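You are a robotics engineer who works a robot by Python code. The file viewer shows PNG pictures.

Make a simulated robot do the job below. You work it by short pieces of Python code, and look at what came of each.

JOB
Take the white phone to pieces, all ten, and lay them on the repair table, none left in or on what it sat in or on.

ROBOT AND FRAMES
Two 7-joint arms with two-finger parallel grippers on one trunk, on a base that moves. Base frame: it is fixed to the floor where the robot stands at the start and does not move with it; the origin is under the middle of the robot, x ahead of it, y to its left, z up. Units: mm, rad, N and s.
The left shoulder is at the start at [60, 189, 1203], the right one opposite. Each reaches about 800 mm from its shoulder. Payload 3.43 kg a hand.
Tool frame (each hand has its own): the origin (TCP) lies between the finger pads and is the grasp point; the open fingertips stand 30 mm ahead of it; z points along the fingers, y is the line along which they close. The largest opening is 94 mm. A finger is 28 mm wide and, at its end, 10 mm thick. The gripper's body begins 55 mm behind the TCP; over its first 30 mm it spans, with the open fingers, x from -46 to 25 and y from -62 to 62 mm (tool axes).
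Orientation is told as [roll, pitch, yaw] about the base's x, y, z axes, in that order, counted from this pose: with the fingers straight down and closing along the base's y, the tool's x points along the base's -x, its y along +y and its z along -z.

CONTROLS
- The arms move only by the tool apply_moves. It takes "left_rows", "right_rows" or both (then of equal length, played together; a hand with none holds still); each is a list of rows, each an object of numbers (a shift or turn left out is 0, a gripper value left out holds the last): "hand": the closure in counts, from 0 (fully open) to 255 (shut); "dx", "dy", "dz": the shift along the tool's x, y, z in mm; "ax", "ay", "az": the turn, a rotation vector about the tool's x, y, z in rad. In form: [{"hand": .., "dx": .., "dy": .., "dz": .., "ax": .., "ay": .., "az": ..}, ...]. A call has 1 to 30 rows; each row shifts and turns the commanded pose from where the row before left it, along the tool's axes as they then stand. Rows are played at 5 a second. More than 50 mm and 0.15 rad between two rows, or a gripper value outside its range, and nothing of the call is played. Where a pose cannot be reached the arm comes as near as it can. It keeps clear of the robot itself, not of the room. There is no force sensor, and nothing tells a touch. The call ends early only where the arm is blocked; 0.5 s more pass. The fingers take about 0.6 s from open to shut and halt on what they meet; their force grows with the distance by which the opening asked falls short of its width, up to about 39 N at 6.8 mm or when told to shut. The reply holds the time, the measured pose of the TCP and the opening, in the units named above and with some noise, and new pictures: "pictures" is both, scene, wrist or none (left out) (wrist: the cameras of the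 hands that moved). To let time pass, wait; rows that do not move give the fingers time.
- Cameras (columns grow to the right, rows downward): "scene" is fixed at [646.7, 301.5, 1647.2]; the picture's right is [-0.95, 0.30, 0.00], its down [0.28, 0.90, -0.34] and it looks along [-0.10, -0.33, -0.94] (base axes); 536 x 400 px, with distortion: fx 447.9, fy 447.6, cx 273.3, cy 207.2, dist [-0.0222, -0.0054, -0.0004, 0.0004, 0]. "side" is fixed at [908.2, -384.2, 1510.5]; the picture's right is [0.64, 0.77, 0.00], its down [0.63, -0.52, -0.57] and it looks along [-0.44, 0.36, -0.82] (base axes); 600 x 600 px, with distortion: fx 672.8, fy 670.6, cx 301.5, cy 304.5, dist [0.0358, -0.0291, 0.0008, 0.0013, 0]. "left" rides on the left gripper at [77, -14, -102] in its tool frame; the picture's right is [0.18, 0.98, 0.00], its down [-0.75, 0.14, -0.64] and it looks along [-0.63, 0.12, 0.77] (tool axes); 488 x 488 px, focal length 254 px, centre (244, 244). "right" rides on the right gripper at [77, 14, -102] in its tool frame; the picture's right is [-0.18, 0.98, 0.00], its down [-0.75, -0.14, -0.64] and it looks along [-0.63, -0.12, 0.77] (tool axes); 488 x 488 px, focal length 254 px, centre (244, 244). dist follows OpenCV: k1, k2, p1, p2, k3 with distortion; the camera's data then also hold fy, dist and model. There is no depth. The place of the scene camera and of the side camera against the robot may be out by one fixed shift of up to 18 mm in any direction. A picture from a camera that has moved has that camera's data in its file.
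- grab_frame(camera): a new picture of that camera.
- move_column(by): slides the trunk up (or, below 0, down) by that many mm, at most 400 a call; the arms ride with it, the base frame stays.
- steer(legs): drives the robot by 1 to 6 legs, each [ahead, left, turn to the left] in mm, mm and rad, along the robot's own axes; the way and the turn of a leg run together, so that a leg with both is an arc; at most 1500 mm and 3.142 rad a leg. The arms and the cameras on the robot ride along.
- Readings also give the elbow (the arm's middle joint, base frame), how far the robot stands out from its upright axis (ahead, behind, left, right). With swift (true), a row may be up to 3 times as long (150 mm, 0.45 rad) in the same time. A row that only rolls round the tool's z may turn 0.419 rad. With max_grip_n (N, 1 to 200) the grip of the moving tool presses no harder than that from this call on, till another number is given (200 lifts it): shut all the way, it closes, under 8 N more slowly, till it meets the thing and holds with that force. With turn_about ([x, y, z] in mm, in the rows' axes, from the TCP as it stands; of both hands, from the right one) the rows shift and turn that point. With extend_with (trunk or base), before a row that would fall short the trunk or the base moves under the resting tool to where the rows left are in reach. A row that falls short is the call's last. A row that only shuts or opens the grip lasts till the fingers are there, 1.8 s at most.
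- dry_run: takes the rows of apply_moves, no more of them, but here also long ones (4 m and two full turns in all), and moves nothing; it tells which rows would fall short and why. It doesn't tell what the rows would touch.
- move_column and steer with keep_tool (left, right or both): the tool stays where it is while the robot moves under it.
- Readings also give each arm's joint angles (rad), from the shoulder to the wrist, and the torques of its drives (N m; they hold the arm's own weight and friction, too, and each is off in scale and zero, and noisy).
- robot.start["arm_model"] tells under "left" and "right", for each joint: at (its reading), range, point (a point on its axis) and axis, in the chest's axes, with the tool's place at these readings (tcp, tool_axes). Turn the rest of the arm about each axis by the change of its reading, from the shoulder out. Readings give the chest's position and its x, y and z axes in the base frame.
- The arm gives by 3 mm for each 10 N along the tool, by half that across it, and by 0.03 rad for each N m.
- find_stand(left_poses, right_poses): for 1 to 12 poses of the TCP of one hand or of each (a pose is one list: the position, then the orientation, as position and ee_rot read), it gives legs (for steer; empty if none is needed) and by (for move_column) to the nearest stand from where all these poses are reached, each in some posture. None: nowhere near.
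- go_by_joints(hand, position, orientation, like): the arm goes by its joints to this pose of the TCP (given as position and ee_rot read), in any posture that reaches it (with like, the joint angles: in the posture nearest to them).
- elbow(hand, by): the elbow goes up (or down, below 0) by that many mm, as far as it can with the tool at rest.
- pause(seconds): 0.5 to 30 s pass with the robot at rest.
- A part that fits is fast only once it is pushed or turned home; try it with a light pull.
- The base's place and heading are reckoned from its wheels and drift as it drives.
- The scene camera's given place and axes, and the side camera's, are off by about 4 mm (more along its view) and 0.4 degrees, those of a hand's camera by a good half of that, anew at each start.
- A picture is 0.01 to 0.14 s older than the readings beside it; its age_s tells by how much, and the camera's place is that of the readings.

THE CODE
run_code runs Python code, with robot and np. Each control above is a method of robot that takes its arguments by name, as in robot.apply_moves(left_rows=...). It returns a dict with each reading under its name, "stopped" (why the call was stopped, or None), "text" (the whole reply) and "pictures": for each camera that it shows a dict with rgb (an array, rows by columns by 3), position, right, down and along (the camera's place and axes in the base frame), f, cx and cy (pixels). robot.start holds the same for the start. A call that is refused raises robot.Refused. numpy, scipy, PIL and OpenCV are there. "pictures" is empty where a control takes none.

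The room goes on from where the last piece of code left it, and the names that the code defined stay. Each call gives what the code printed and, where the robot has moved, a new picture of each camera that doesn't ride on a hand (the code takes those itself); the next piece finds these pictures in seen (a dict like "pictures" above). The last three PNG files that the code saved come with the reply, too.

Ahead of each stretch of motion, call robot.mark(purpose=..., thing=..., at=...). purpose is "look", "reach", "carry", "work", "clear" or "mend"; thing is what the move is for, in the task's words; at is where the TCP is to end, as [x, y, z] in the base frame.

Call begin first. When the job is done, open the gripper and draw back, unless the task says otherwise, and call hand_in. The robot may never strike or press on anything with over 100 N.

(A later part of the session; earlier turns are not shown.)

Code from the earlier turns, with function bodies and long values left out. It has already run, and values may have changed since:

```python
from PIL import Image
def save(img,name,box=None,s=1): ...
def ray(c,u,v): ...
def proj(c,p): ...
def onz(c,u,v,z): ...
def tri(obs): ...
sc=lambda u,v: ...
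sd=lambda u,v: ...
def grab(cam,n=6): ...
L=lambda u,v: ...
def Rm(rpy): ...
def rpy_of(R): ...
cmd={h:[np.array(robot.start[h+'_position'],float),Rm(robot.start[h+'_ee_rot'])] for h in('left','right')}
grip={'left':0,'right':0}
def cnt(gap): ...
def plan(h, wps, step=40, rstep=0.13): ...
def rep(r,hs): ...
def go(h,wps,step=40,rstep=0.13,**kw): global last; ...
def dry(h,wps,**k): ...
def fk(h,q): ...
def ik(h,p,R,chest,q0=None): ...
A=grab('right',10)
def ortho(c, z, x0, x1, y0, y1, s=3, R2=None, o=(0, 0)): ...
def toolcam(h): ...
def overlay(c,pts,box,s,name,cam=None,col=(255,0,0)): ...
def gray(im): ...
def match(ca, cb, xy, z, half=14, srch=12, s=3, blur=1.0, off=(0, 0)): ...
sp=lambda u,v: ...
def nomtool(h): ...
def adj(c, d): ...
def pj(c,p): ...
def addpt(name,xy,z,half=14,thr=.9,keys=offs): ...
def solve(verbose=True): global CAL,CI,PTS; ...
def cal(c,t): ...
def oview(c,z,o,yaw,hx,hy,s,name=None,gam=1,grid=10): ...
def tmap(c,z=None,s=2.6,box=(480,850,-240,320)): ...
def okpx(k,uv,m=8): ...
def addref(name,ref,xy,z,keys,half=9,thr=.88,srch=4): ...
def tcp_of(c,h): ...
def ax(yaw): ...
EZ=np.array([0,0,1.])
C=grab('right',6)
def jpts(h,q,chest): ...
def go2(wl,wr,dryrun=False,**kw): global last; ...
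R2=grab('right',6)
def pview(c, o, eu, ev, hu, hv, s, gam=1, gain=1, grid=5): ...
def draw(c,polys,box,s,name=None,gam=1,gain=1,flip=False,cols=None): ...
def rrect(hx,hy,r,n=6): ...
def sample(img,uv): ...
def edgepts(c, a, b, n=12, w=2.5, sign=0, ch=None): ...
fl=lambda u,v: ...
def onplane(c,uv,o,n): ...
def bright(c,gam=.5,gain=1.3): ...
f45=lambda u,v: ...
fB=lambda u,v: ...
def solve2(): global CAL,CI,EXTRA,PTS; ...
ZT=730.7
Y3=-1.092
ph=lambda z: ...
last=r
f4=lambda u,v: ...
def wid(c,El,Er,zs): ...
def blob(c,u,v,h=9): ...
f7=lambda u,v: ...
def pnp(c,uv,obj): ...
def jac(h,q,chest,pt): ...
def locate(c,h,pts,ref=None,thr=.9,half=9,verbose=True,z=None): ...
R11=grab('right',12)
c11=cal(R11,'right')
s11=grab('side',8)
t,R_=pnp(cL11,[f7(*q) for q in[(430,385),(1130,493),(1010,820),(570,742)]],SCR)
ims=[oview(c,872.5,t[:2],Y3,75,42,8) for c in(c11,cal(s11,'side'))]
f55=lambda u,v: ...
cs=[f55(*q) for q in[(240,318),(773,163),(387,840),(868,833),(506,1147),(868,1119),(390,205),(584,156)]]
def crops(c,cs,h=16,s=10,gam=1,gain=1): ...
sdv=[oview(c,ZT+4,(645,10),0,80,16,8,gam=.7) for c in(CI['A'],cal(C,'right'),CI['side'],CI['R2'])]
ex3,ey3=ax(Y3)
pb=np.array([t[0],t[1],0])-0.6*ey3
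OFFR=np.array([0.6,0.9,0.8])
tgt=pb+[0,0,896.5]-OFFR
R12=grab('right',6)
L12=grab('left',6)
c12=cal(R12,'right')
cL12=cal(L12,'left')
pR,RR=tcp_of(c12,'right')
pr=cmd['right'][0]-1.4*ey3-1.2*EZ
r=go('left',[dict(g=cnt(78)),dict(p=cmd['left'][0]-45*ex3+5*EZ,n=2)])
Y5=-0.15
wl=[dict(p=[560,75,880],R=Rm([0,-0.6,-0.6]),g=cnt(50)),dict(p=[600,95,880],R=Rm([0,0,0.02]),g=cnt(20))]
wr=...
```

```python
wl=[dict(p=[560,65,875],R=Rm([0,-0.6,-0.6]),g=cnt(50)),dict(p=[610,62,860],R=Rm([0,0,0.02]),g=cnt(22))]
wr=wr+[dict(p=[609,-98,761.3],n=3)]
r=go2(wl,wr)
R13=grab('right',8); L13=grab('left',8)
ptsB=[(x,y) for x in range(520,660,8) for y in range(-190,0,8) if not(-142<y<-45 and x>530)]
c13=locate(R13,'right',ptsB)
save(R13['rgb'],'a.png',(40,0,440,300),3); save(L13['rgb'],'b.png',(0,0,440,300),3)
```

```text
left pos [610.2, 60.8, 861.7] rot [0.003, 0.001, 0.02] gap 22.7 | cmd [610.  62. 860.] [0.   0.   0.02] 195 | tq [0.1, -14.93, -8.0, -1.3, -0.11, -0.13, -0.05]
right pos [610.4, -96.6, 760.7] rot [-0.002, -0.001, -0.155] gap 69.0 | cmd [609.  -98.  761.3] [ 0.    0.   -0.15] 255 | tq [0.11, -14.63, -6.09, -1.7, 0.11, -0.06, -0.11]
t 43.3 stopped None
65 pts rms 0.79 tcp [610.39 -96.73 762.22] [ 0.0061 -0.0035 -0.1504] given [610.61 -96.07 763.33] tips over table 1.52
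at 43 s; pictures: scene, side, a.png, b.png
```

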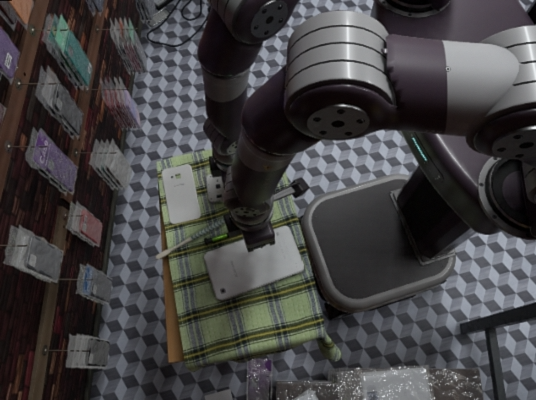

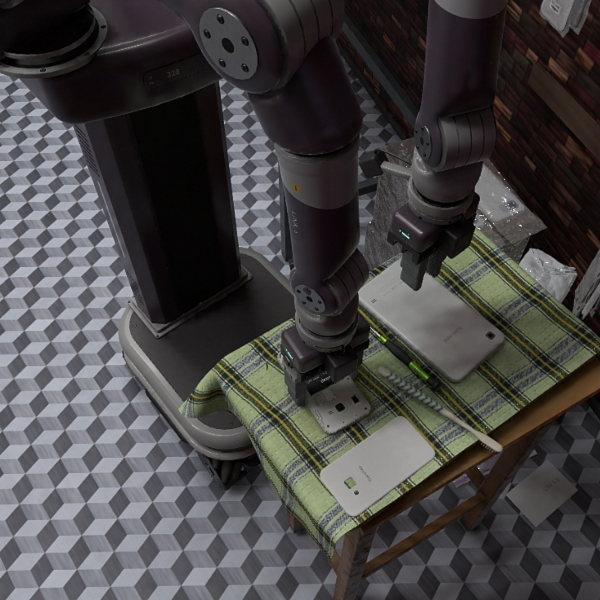

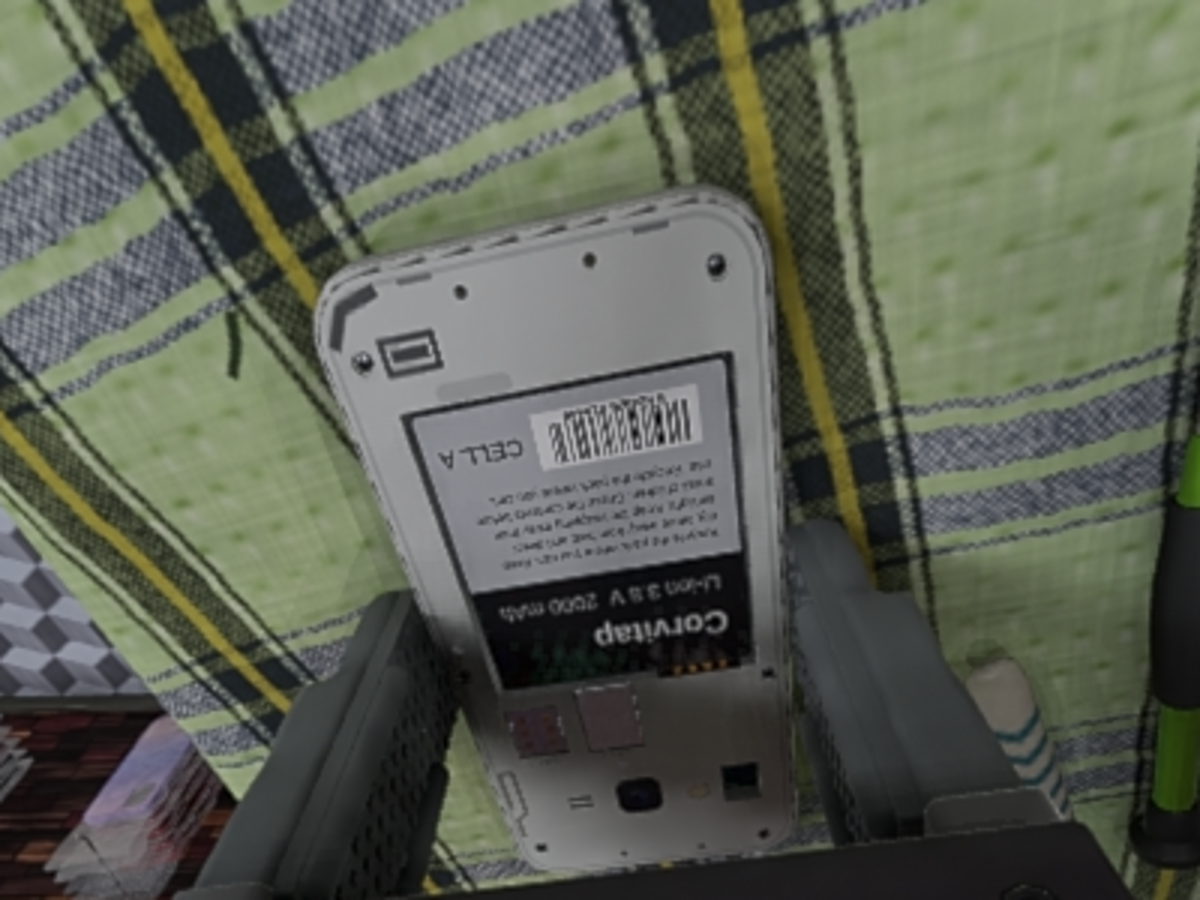

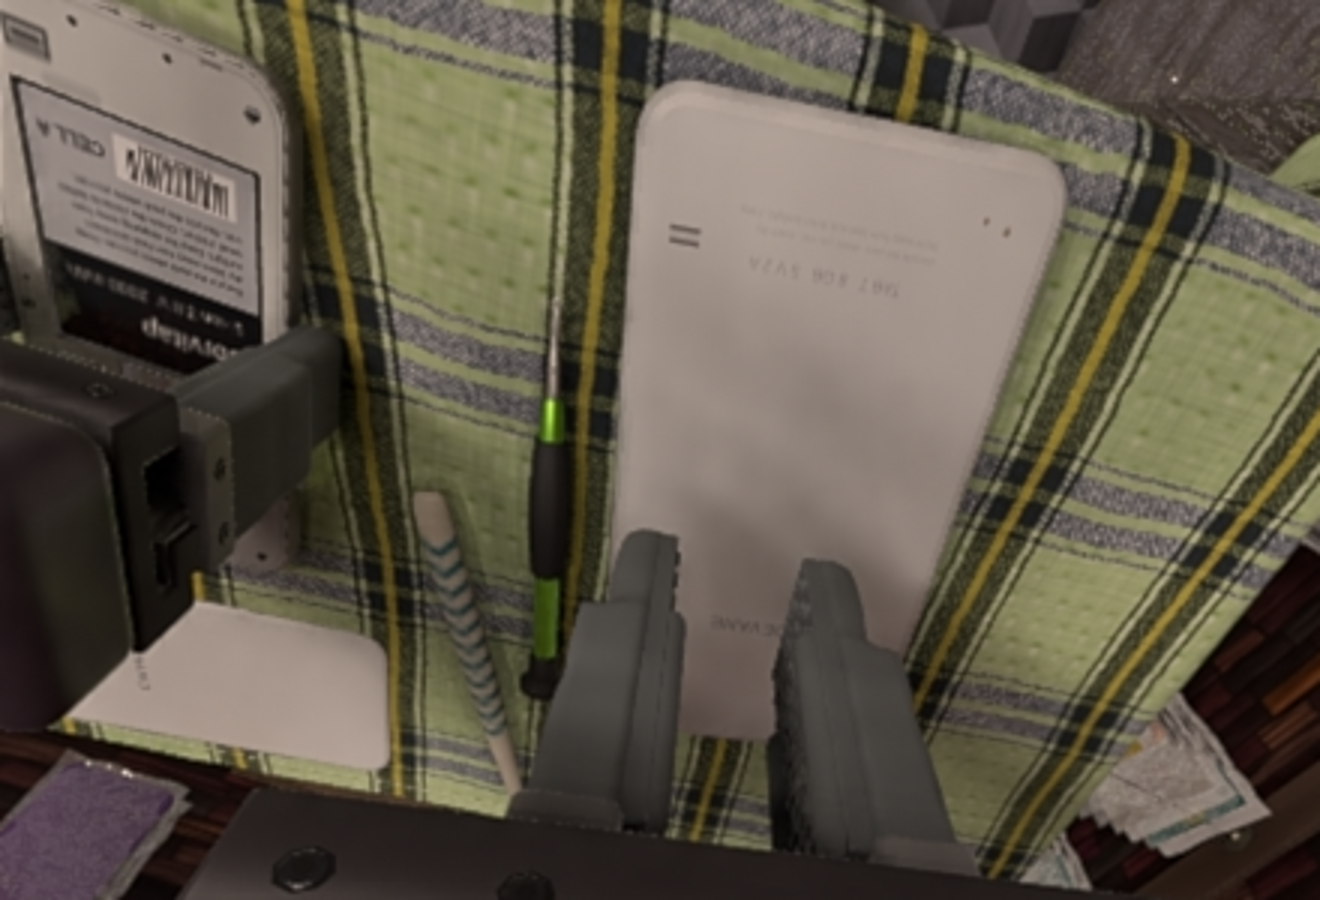

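```python
ptsL=[(x,y) for x in range(525,720,8) for y in list(range(-50,0,8))+list(range(150,240,8))]
cL13=locate(L13,'left',ptsL,thr=.93)
cA=locate(A,'right',[(x,y) for x in range(520,660,8) for y in range(-190,0,8) if not(-150<y<-40 and x>530)],thr=.93)
cR2=locate(R2,'right',[(x,y) for x in range(520,760,8) for y in range(-70,-20,8)],thr=.93)
sdv=[oview(c,ZT+6.5,(645,14),0,80,22,8,gam=.7,grid=5) for c in(cL13,cA,CI['side'],CI['scene'])]
save(np.hstack(sdv),'a.png')
```

```text
171 pts rms 0.58 tcp [609.79  61.74 862.15] [0.0014 0.0029 0.0203] given [611.17  61.74 861.71] tips over table 101.45
77 pts rms 0.7 tcp [ 618.4  -101.11  809.51] [ 0.009  -0.004  -0.2958] given [619.47 -99.32 809.22] tips over table 48.81
67 pts rms 0.34 tcp [620.17 -96.84 896.93] [-0.0038  0.0007 -1.1029] given [620.15 -96.8  896.9 ] tips over table 136.24
at 43 s; pictures: a.png
```

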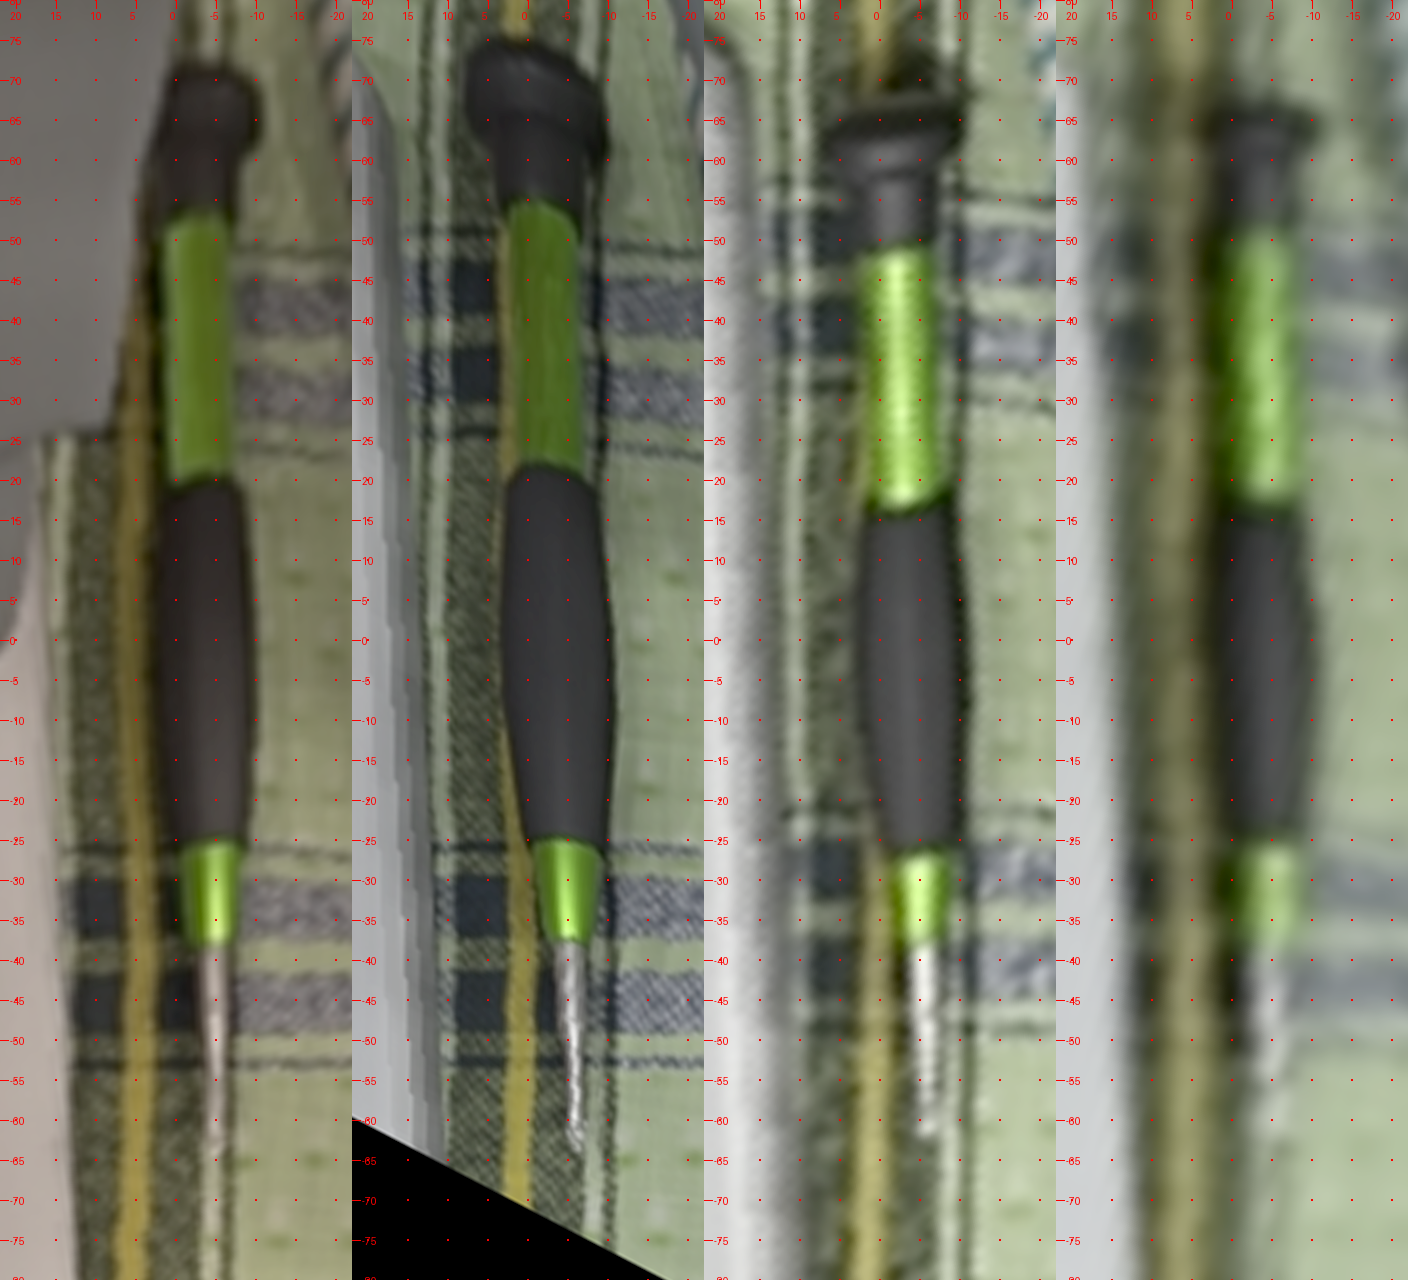

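```python
OFFL=np.array([0.0,0.2,1.3])
robot.mark(purpose='clear',thing='white phone body',at=[615,-150,1000])
r=go('right',[dict(g=cnt(78)),dict(p=[609,-98,800],n=2)])
robot.mark(purpose='reach',thing='screwdriver',at=[612,8.4,761])
YS=0.024
wr=[dict(p=[612,-135,900],g=cnt(50),n=3),dict(p=[618,-150,1000],R=Rm([0,0,-0.3]),g=cnt(32),n=3)]
wl=[dict(n=1),dict(p=[611,25,820],n=3,g=cnt(16)),dict(p=[612,8.4,790],R=Rm([0,0,YS]),n=2),dict(p=[612,8.4,775],n=2)]
r=go2(wl,wr)
L14=grab('left',8); cL14=locate(L14,'left',[(x,y) for x in range(525,660,6) for y in list(range(-52,0,6))],thr=.93)
pL,RL_=tcp_of(cL14,'left')
save(L14['rgb'],'a.png',(100,0,400,300),4)
print(cL14['position'],pL-cmd['left'][0])
```

```text
right pos [609.3, -98.2, 801.1] rot [-0.001, 0.001, -0.155] gap 78.0 | cmd [609. -98. 800.] [ 0.    0.   -0.15] 43 | tq [0.09, -14.15, -6.54, -1.77, -0.06, 0.03, 0.0]
t 44.6 stopped None
left pos [611.5, 9.8, 775.0] rot [0.002, -0.004, 0.019] gap 15.6 | cmd [612.    8.4 775. ] [0.    0.    0.024] 212 | tq [0.24, -16.11, -8.28, -1.4, -0.02, -0.08, -0.07]
right pos [617.2, -149.9, 1001.1] rot [0.002, 0.005, -0.299] gap 34.4 | cmd [ 618. -150. 1000.] [ 0.   0.  -0.3] 168 | tq [0.42, -11.89, -7.67, -3.64, -0.1, 0.03, 0.01]
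t 46.9 stopped None
42 pts rms 0.25 tcp [611.08   9.41 775.77] [ 0.0004 -0.0046  0.0204] given [613.26   8.5  774.55] tips over table 15.07
[532.83808647  -6.25050522 880.52028271] [-0.92119874  1.00671123  0.76751469]
at 47 s; pictures: scene, side, a.png
```

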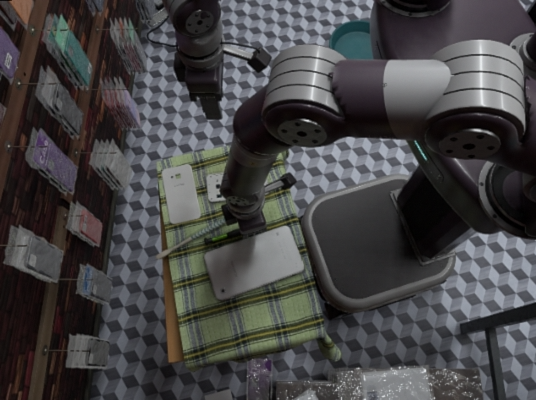

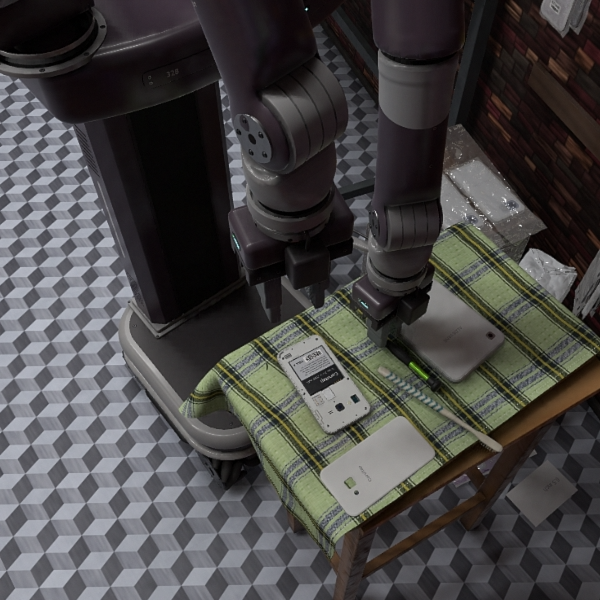

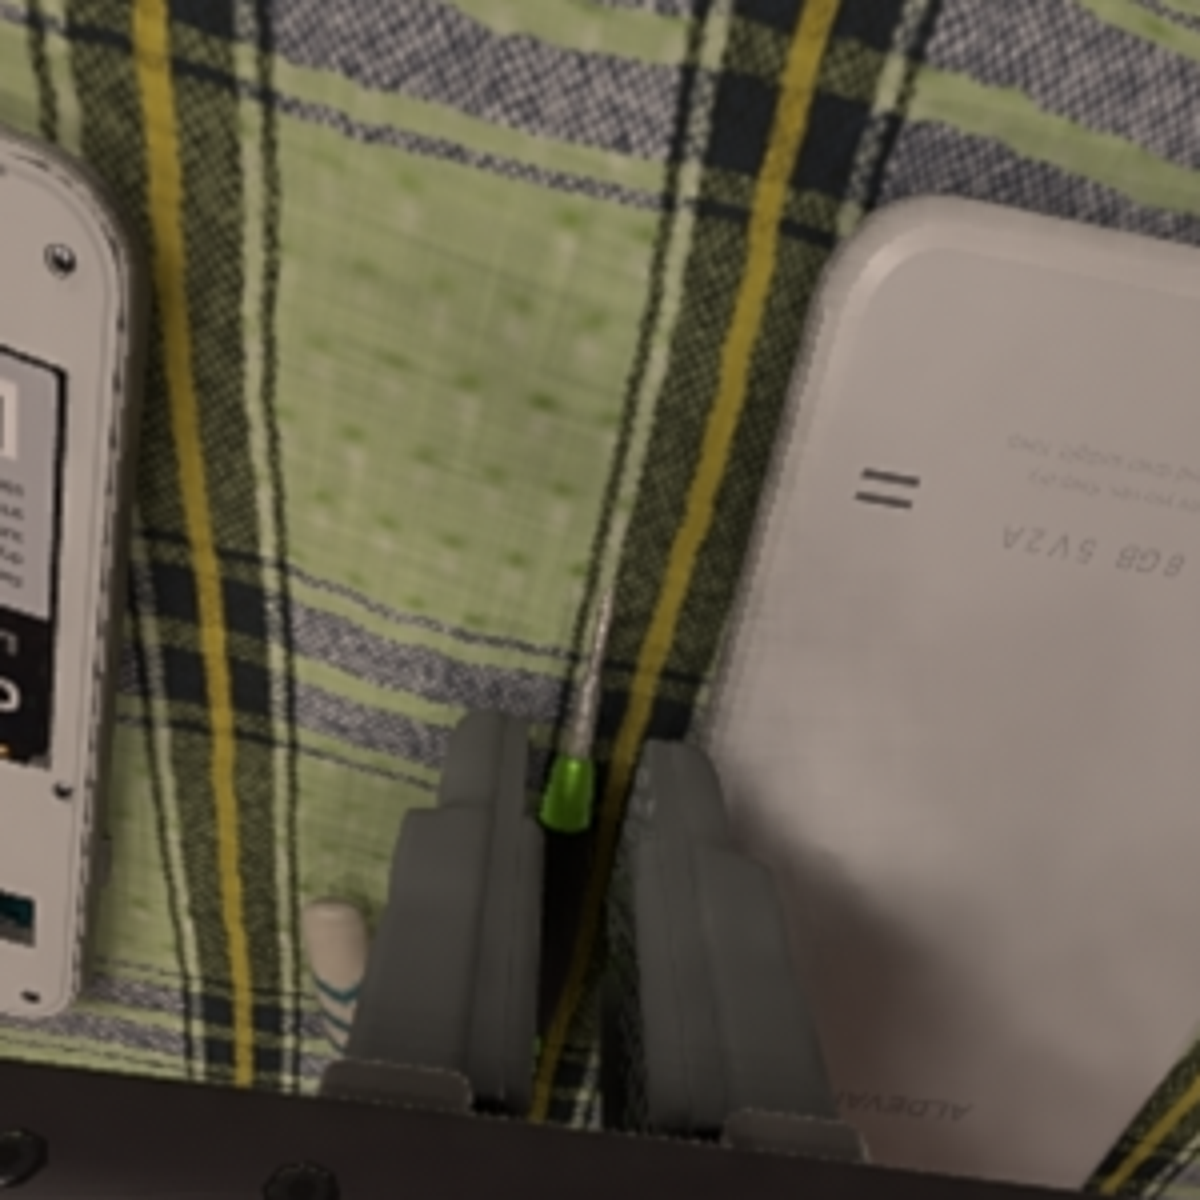

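```python
pl=cmd['left'][0]+[0.3,-0.7,-13.4]
r=go('left',[dict(p=pl,n=3)])
assert abs(r['left_position'][2]-pl[2])<3.2
r=go('left',[dict(p=pl+[0,0.7,0],g=255),dict(g=255)],max_grip_n=22)
robot.mark(purpose='carry',thing='screwdriver',at=[612,-40,860])
r=go('left',[dict(p=pl+[0,0.7,30],n=2)])
L15=grab('left',6); save(L15['rgb'],'a.png',(100,0,400,300),4)
```

```text
left pos [612.0, 6.9, 764.0] rot [0.002, -0.004, 0.019] gap 15.6 | cmd [612.3   7.7 761.6] [0.    0.    0.024] 212 | tq [0.01, -16.22, -8.02, -1.25, -0.06, -0.05, -0.04]
t 48.5 stopped None
left pos [613.0, 8.3, 763.1] rot [0.001, -0.001, 0.019] gap 9.1 | cmd [612.3   8.4 761.6] [0.    0.    0.024] 255 | tq [-0.05, -16.22, -8.13, -1.45, -0.05, -0.05, -0.01]
t 49.4 stopped None
left pos [612.4, 7.5, 792.9] rot [0.001, -0.001, 0.019] gap 9.1 | cmd [612.3   8.4 791.6] [0.    0.    0.024] 255 | tq [-0.02, -15.65, -8.51, -1.74, -0.04, -0.02, -0.07]
t 50.3 stopped None
at 50 s; pictures: scene, side, a.png
```

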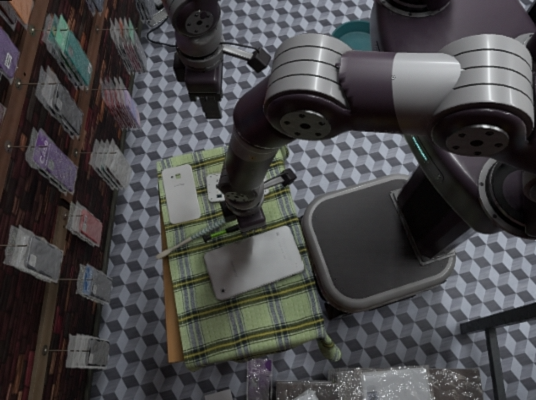

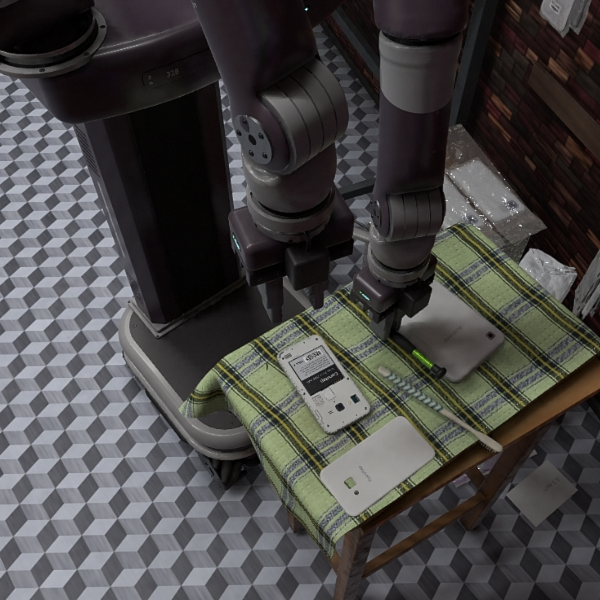

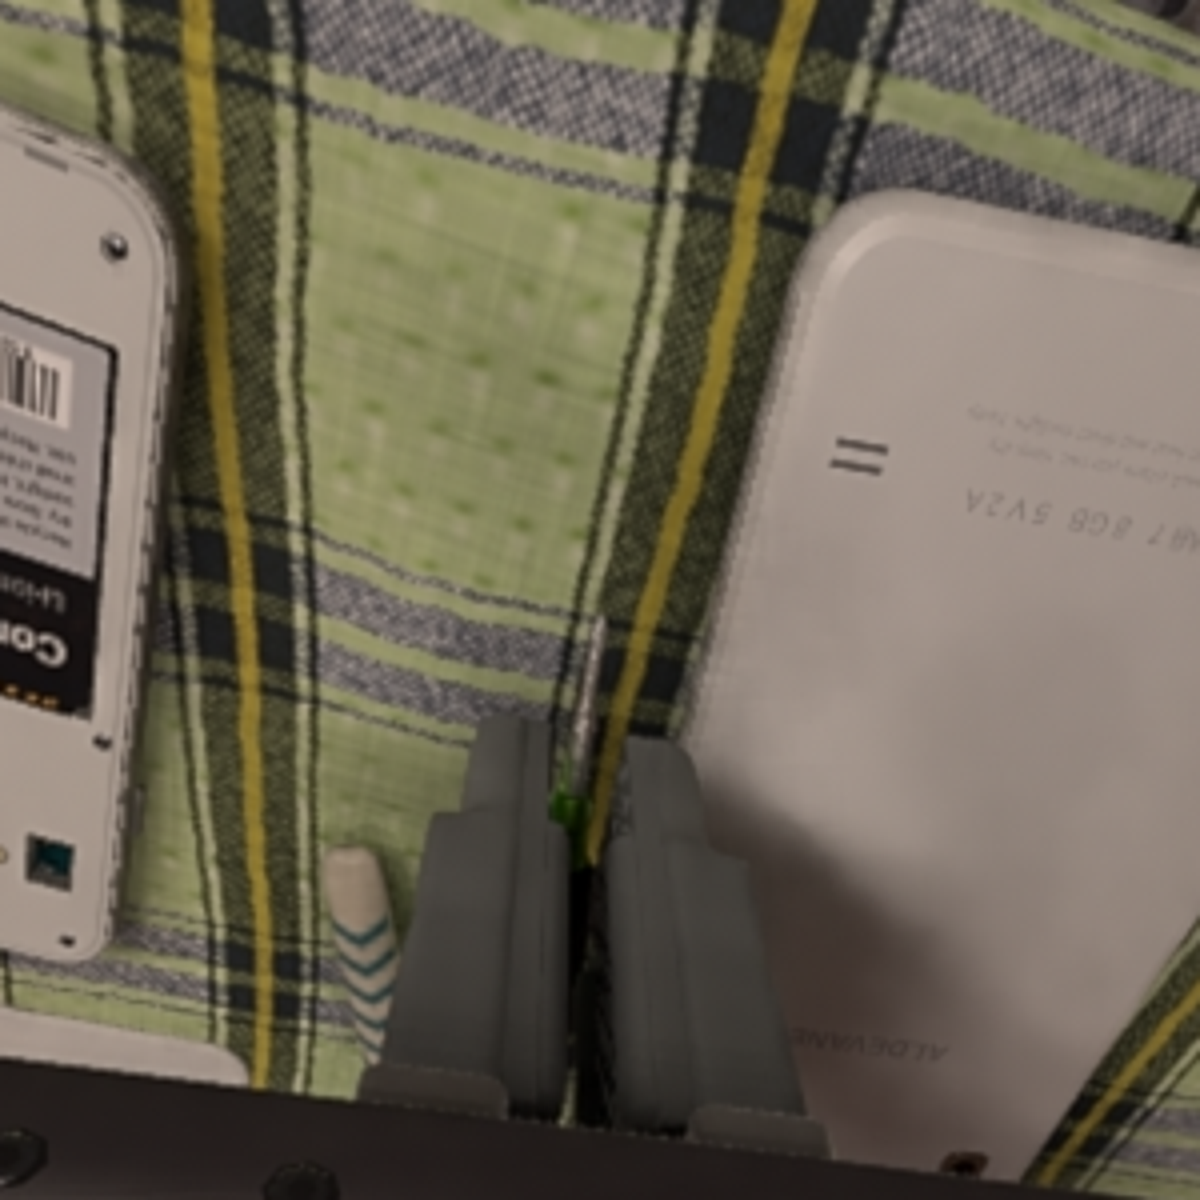

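```python
YH=-1.1; exh,eyh=ax(YH)
SP=np.array([620,-60,0.])
wl=[dict(p=[612,0,825],R=Rm([0,-0.3,-0.2]),n=3),dict(p=SP-26*exh+[0,0,860],R=Rm([0,-np.pi/2,YH]))]
wr=[dict(n=3),dict(p=[612,-135,1010],R=Rm([0,0,-0.3]),n=3)]
go2(wl,wr,dryrun=True)
r=go('left',wl)
R16=grab('right',8); L16=grab('left',8); s16=grab('side',8); sc16=grab('scene',8)
save(bright(R16,.7,1.2),'a.png',(140,60,488,300),3.5); save(bright(L16,.6,1.3),'b.png',(150,100,350,300),5); save(bright(s16,.7,1.2),'c.png',(280,200,440,380),6)
```

```text
15 left hand would fall short: row 5, 6, 7, 8, 9, 10, 11, 12, 13, 14, 15 (row 5: joint 3 at its end (1 is at the shoulder); short by 3.0 mm and 0.122 rad; another posture of the arm reaches the last pose; with extend_with the robot looks for a place from which the rows are in reach)
left pos [610.9, -3.5, 829.6] rot [-0.047, -0.402, -0.251] gap 9.1 | cmd [608.2 -36.8 860. ] [-1.1   -1.571  0.   ] 255 | tq [0.08, -11.64, -7.98, -2.84, -0.12, -0.12, -0.05]
t 52.2 stopped None
at 52 s; pictures: scene, side, a.png, b.png, c.png
```

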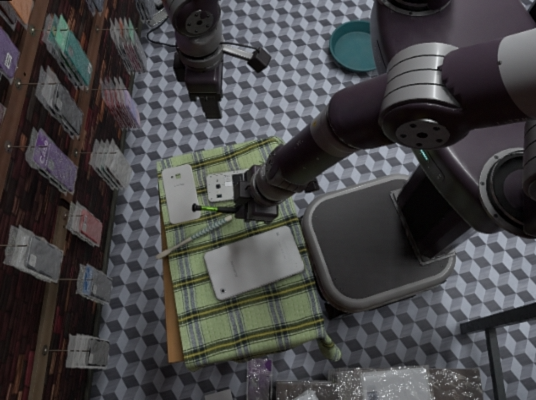

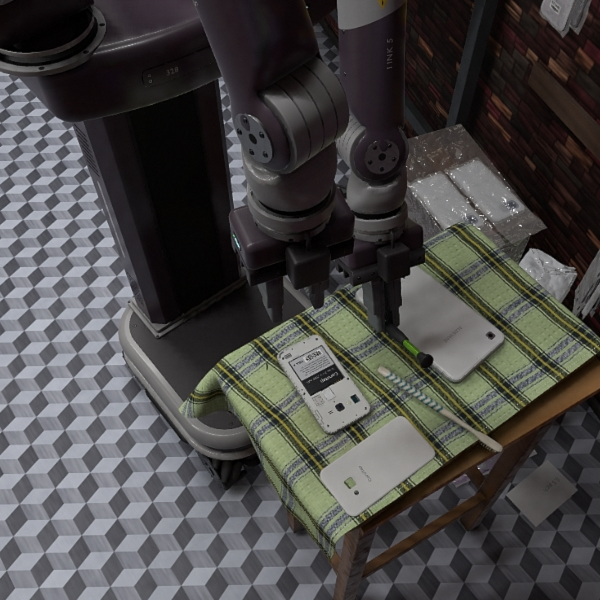

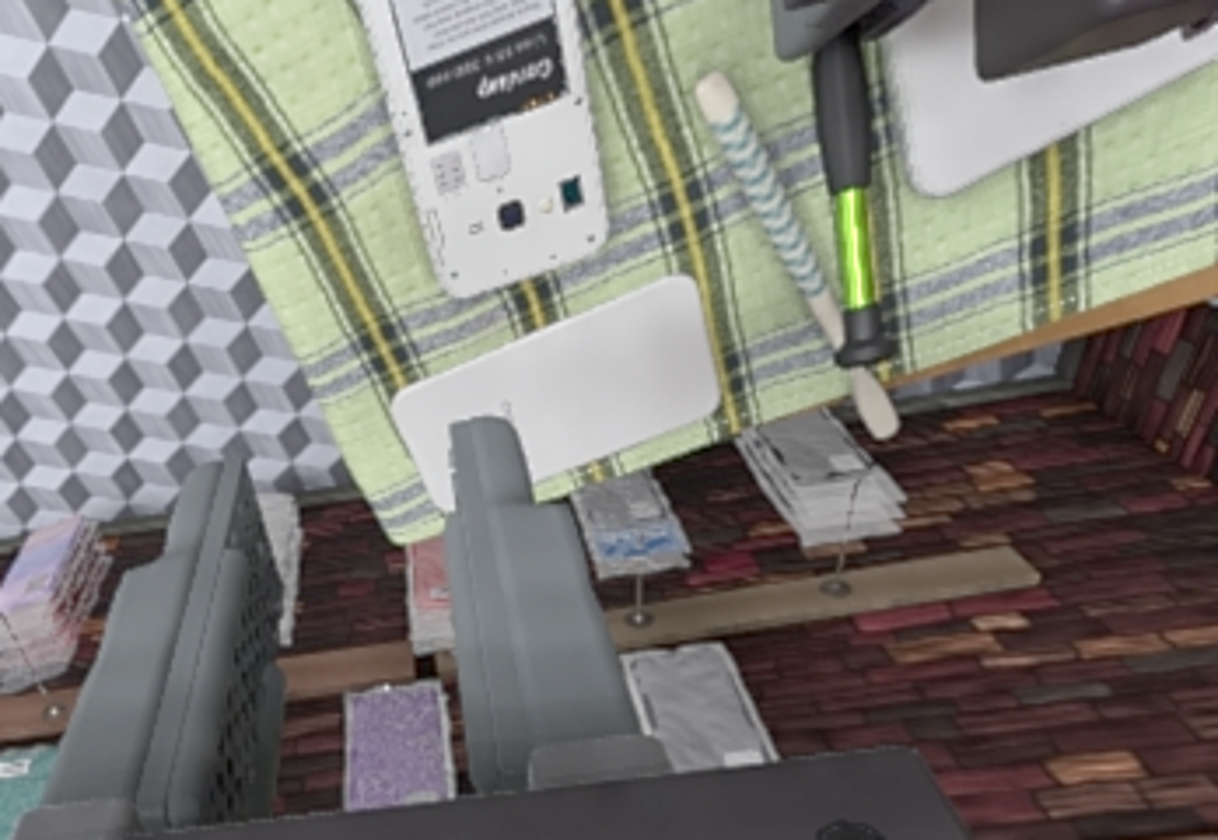

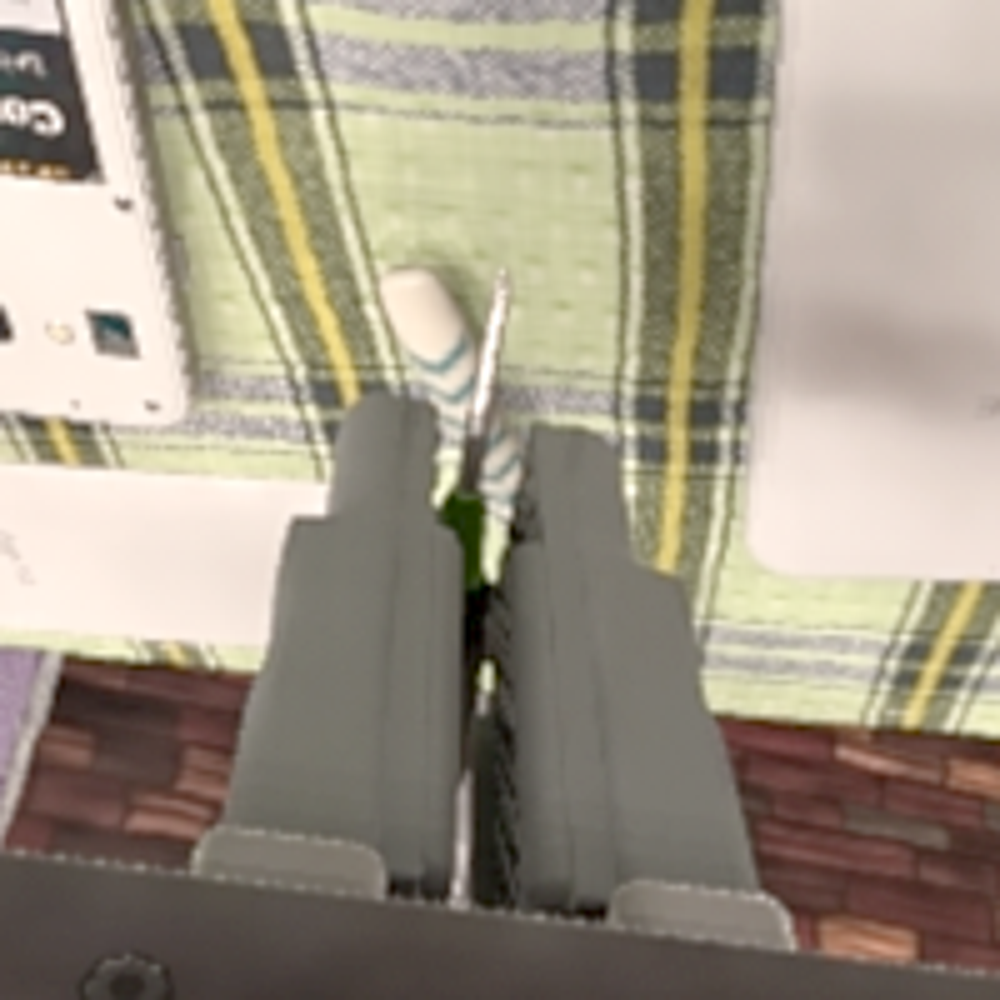

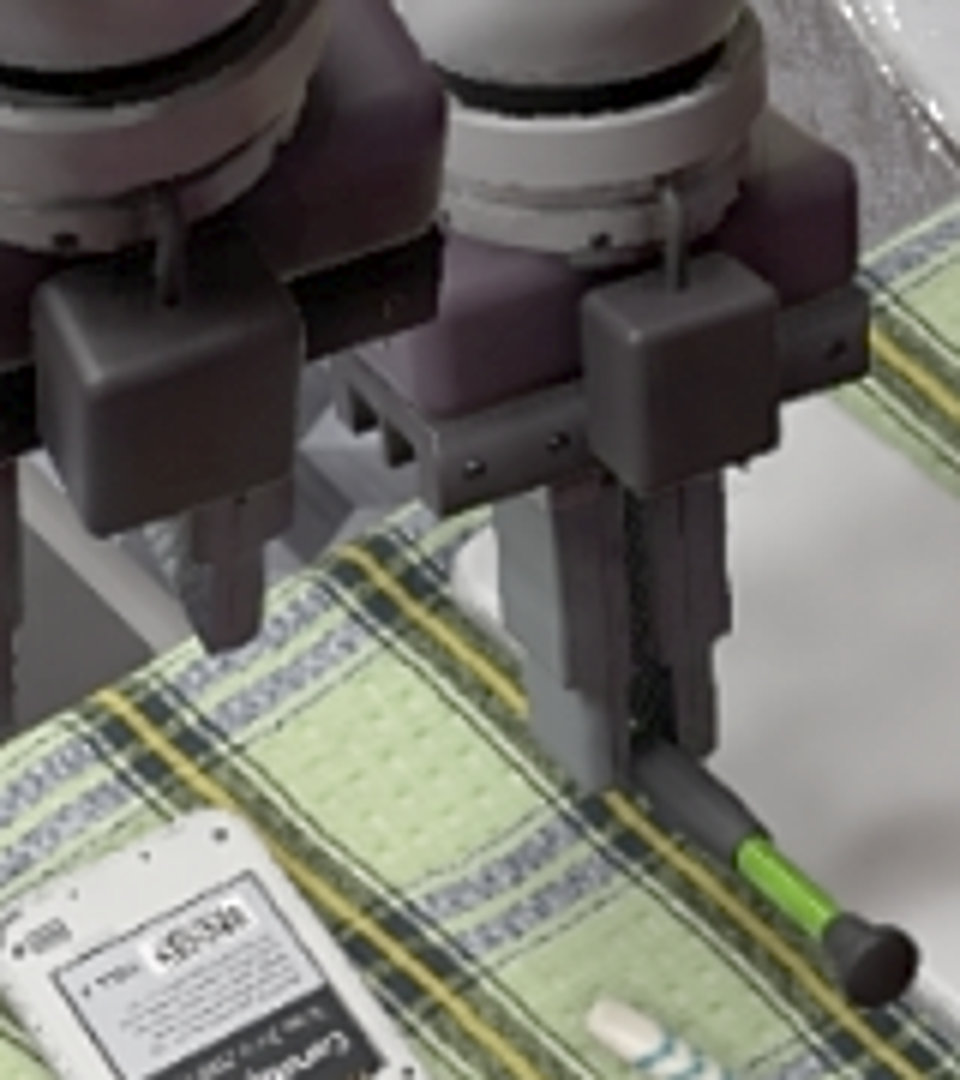

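```python
print(last['text'])
def sync(h): cmd[h]=[np.array(last[h+'_position'],float),Rm(last[h+'_ee_rot'])]
sync('left')
tgt=dict(p=SP-26*exh+[0,0,860],R=Rm([0,-np.pi/2,YH]))
dry('left',[tgt])
dry('left',[dict(p=[612,-15,845],R=Rm([0,-0.45,-0.8])),tgt])
dry('left',[dict(p=[640,-15,860],R=Rm([0,-0.45,-0.8])),tgt])
```

```text
clock: 52.2
left_position: [610.9, -3.5, 829.6]
left_ee_rot: [-0.047, -0.402, -0.251]
left_finger_gap: 9.1
left_joint angles: [-0.534, 0.353, 1.679, 0.702, -1.503, 0.063, 1.758]
left_joint torques: [0.08, -11.64, -7.98, -2.84, -0.12, -0.12, -0.05]
left_elbow: [414.1, 93.6, 1253.5]
left hand out of reach, approached as far as the arm can: row 5 (row 5: joint 3 at its end (1 is at the shoulder); short by 4.0 mm and 0.122 rad)
right_position: [618.0, -148.9, 1001.7]
right_ee_rot: [0.002, 0.003, -0.299]
right_finger_gap: 32.1
right_joint angles: [-0.106, 0.421, 0.408, 1.838, 0.007, 0.478, 0.403]
right_joint torques: [0.46, -11.58, -7.23, -3.56, -0.02, -0.06, -0.04]
right_elbow: [463.3, -166.6, 1435.4]
left joints allow a turn about the tool's z of: [6.109, -1.396]
trunk travel left (down, up): [-775.0, 215.0]
robot x, y, heading: [197.6, 1.8, 0.005]
stands out: [468.0, 230.0, 278.0, 261.0]
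chest position: [200.9, -0.8, 1206.0]
chest axes: [[1.0, 0.0031, -0.0016], [-0.0031, 1.0, 0.0004], [0.0016, -0.0004, 1.0]]
11 left hand would fall short: row 1, 2, 3, 4, 5, 6, 7, 8, 9, 10, 11 (row 1: joint 3 at its end (1 is at the shoulder); short by 4.0 mm and 0.122 rad; another posture of the arm reaches the last pose; with extend_with the robot looks for a place from which the rows are in reach)
14 left hand would fall short: row 3, 4 (row 3: joint 3, 5 at its end (1 is at the shoulder); short by 2.0 mm and 0.122 rad; another posture of the arm reaches the last pose; with extend_with the robot looks for a place from which the rows are in reach)
14 every row is in reach
at 52 s; pictures: scene, side
```

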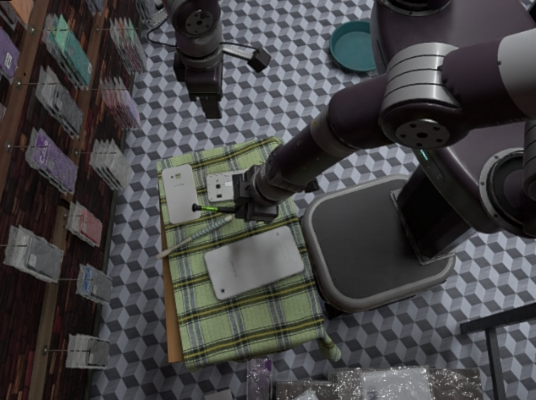

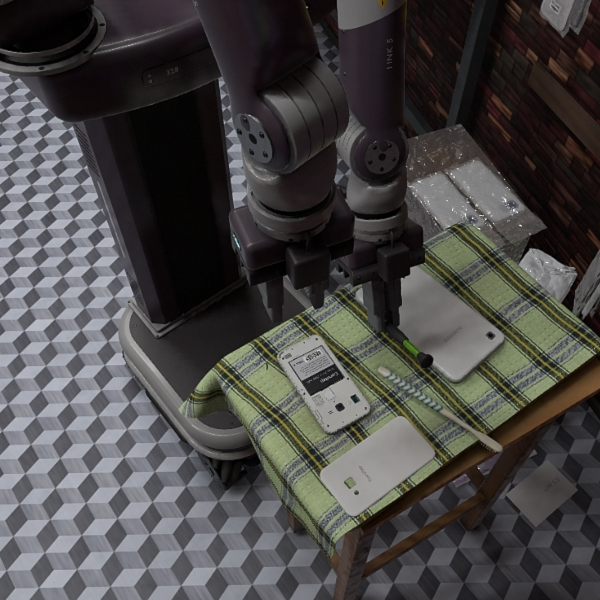

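```python
def play(rows,check=True,**kw):
    global last
    n=len(next(iter(rows.values())))
    if check:
        tx=robot.dry_run(**{h+'_rows':v[:30] for h,v in rows.items()})['text']
        if 'every row is in reach' not in tx: raise RuntimeError(tx)
    for i in range(0,n,30):
        r=robot.apply_moves(**{h+'_rows':v[i:i+30] for h,v in rows.items()},**kw); last=r
        if r['stopped'] or 'out of reach' in r['text']:
            for h in rows: sync(h)
            print(r['text']); raise RuntimeError('move ended early')
    return r
def go(h,wps,step=40,rstep=0.13,quiet=False,**kw):
    rows,p,R,g=plan(h,wps,step,rstep); grip_old=grip[h]
    r=play({h:rows},**kw); cmd[h]=[p,R]; grip[h]=g
    if not quiet: rep(r,[h])
    return r
def go2(wl,wr,dryrun=False,**kw):
    rl,pl,Rl,gl=plan('left',wl); rr,pr,Rr_,gr=plan('right',wr)
    n=max(len(rl),len(rr)); rl+=[dict(dx=0.)]*(n-len(rl)); rr+=[dict(dx=0.)]*(n-len(rr))
    if dryrun: print(n,robot.dry_run(left_rows=rl,right_rows=rr)['text']); return
    r=play({'left':rl,'right':rr},**kw); cmd['left']=[pl,Rl]; cmd['right']=[pr,Rr_]
    grip['left']=gl;grip['right']=gr; rep(r,['left','right']); return r
r=go('left',[dict(p=[640,-15,860],R=Rm([0,-0.45,-0.8])),tgt]); print(r['left_joint angles'])
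R16=grab('right',8); L16=grab('left',8); s16=grab('side',8); sc16=grab('scene',8)
save(bright(R16,.7,1.2),'a.png',(140,60,488,300),3.5); save(bright(sc16,.6,1.3),'b.png',(180,120,300,240),8); save(bright(s16,.7,1.2),'c.png',(280,200,440,380),6)
```

```text
left pos [608.3, -35.2, 859.0] rot [1.976, -1.572, -3.078] gap 9.1 | cmd [608.2 -36.8 860. ] [-1.1   -1.571  0.   ] 255 | tq [-0.1, -12.04, -5.19, -1.37, 0.04, -0.91, 0.02]
t 55.6 stopped None
[-0.162, 1.082, 1.388, 0.618, -0.944, -1.541, 0.04]
at 56 s; pictures: scene, side, a.png, b.png, c.png
```

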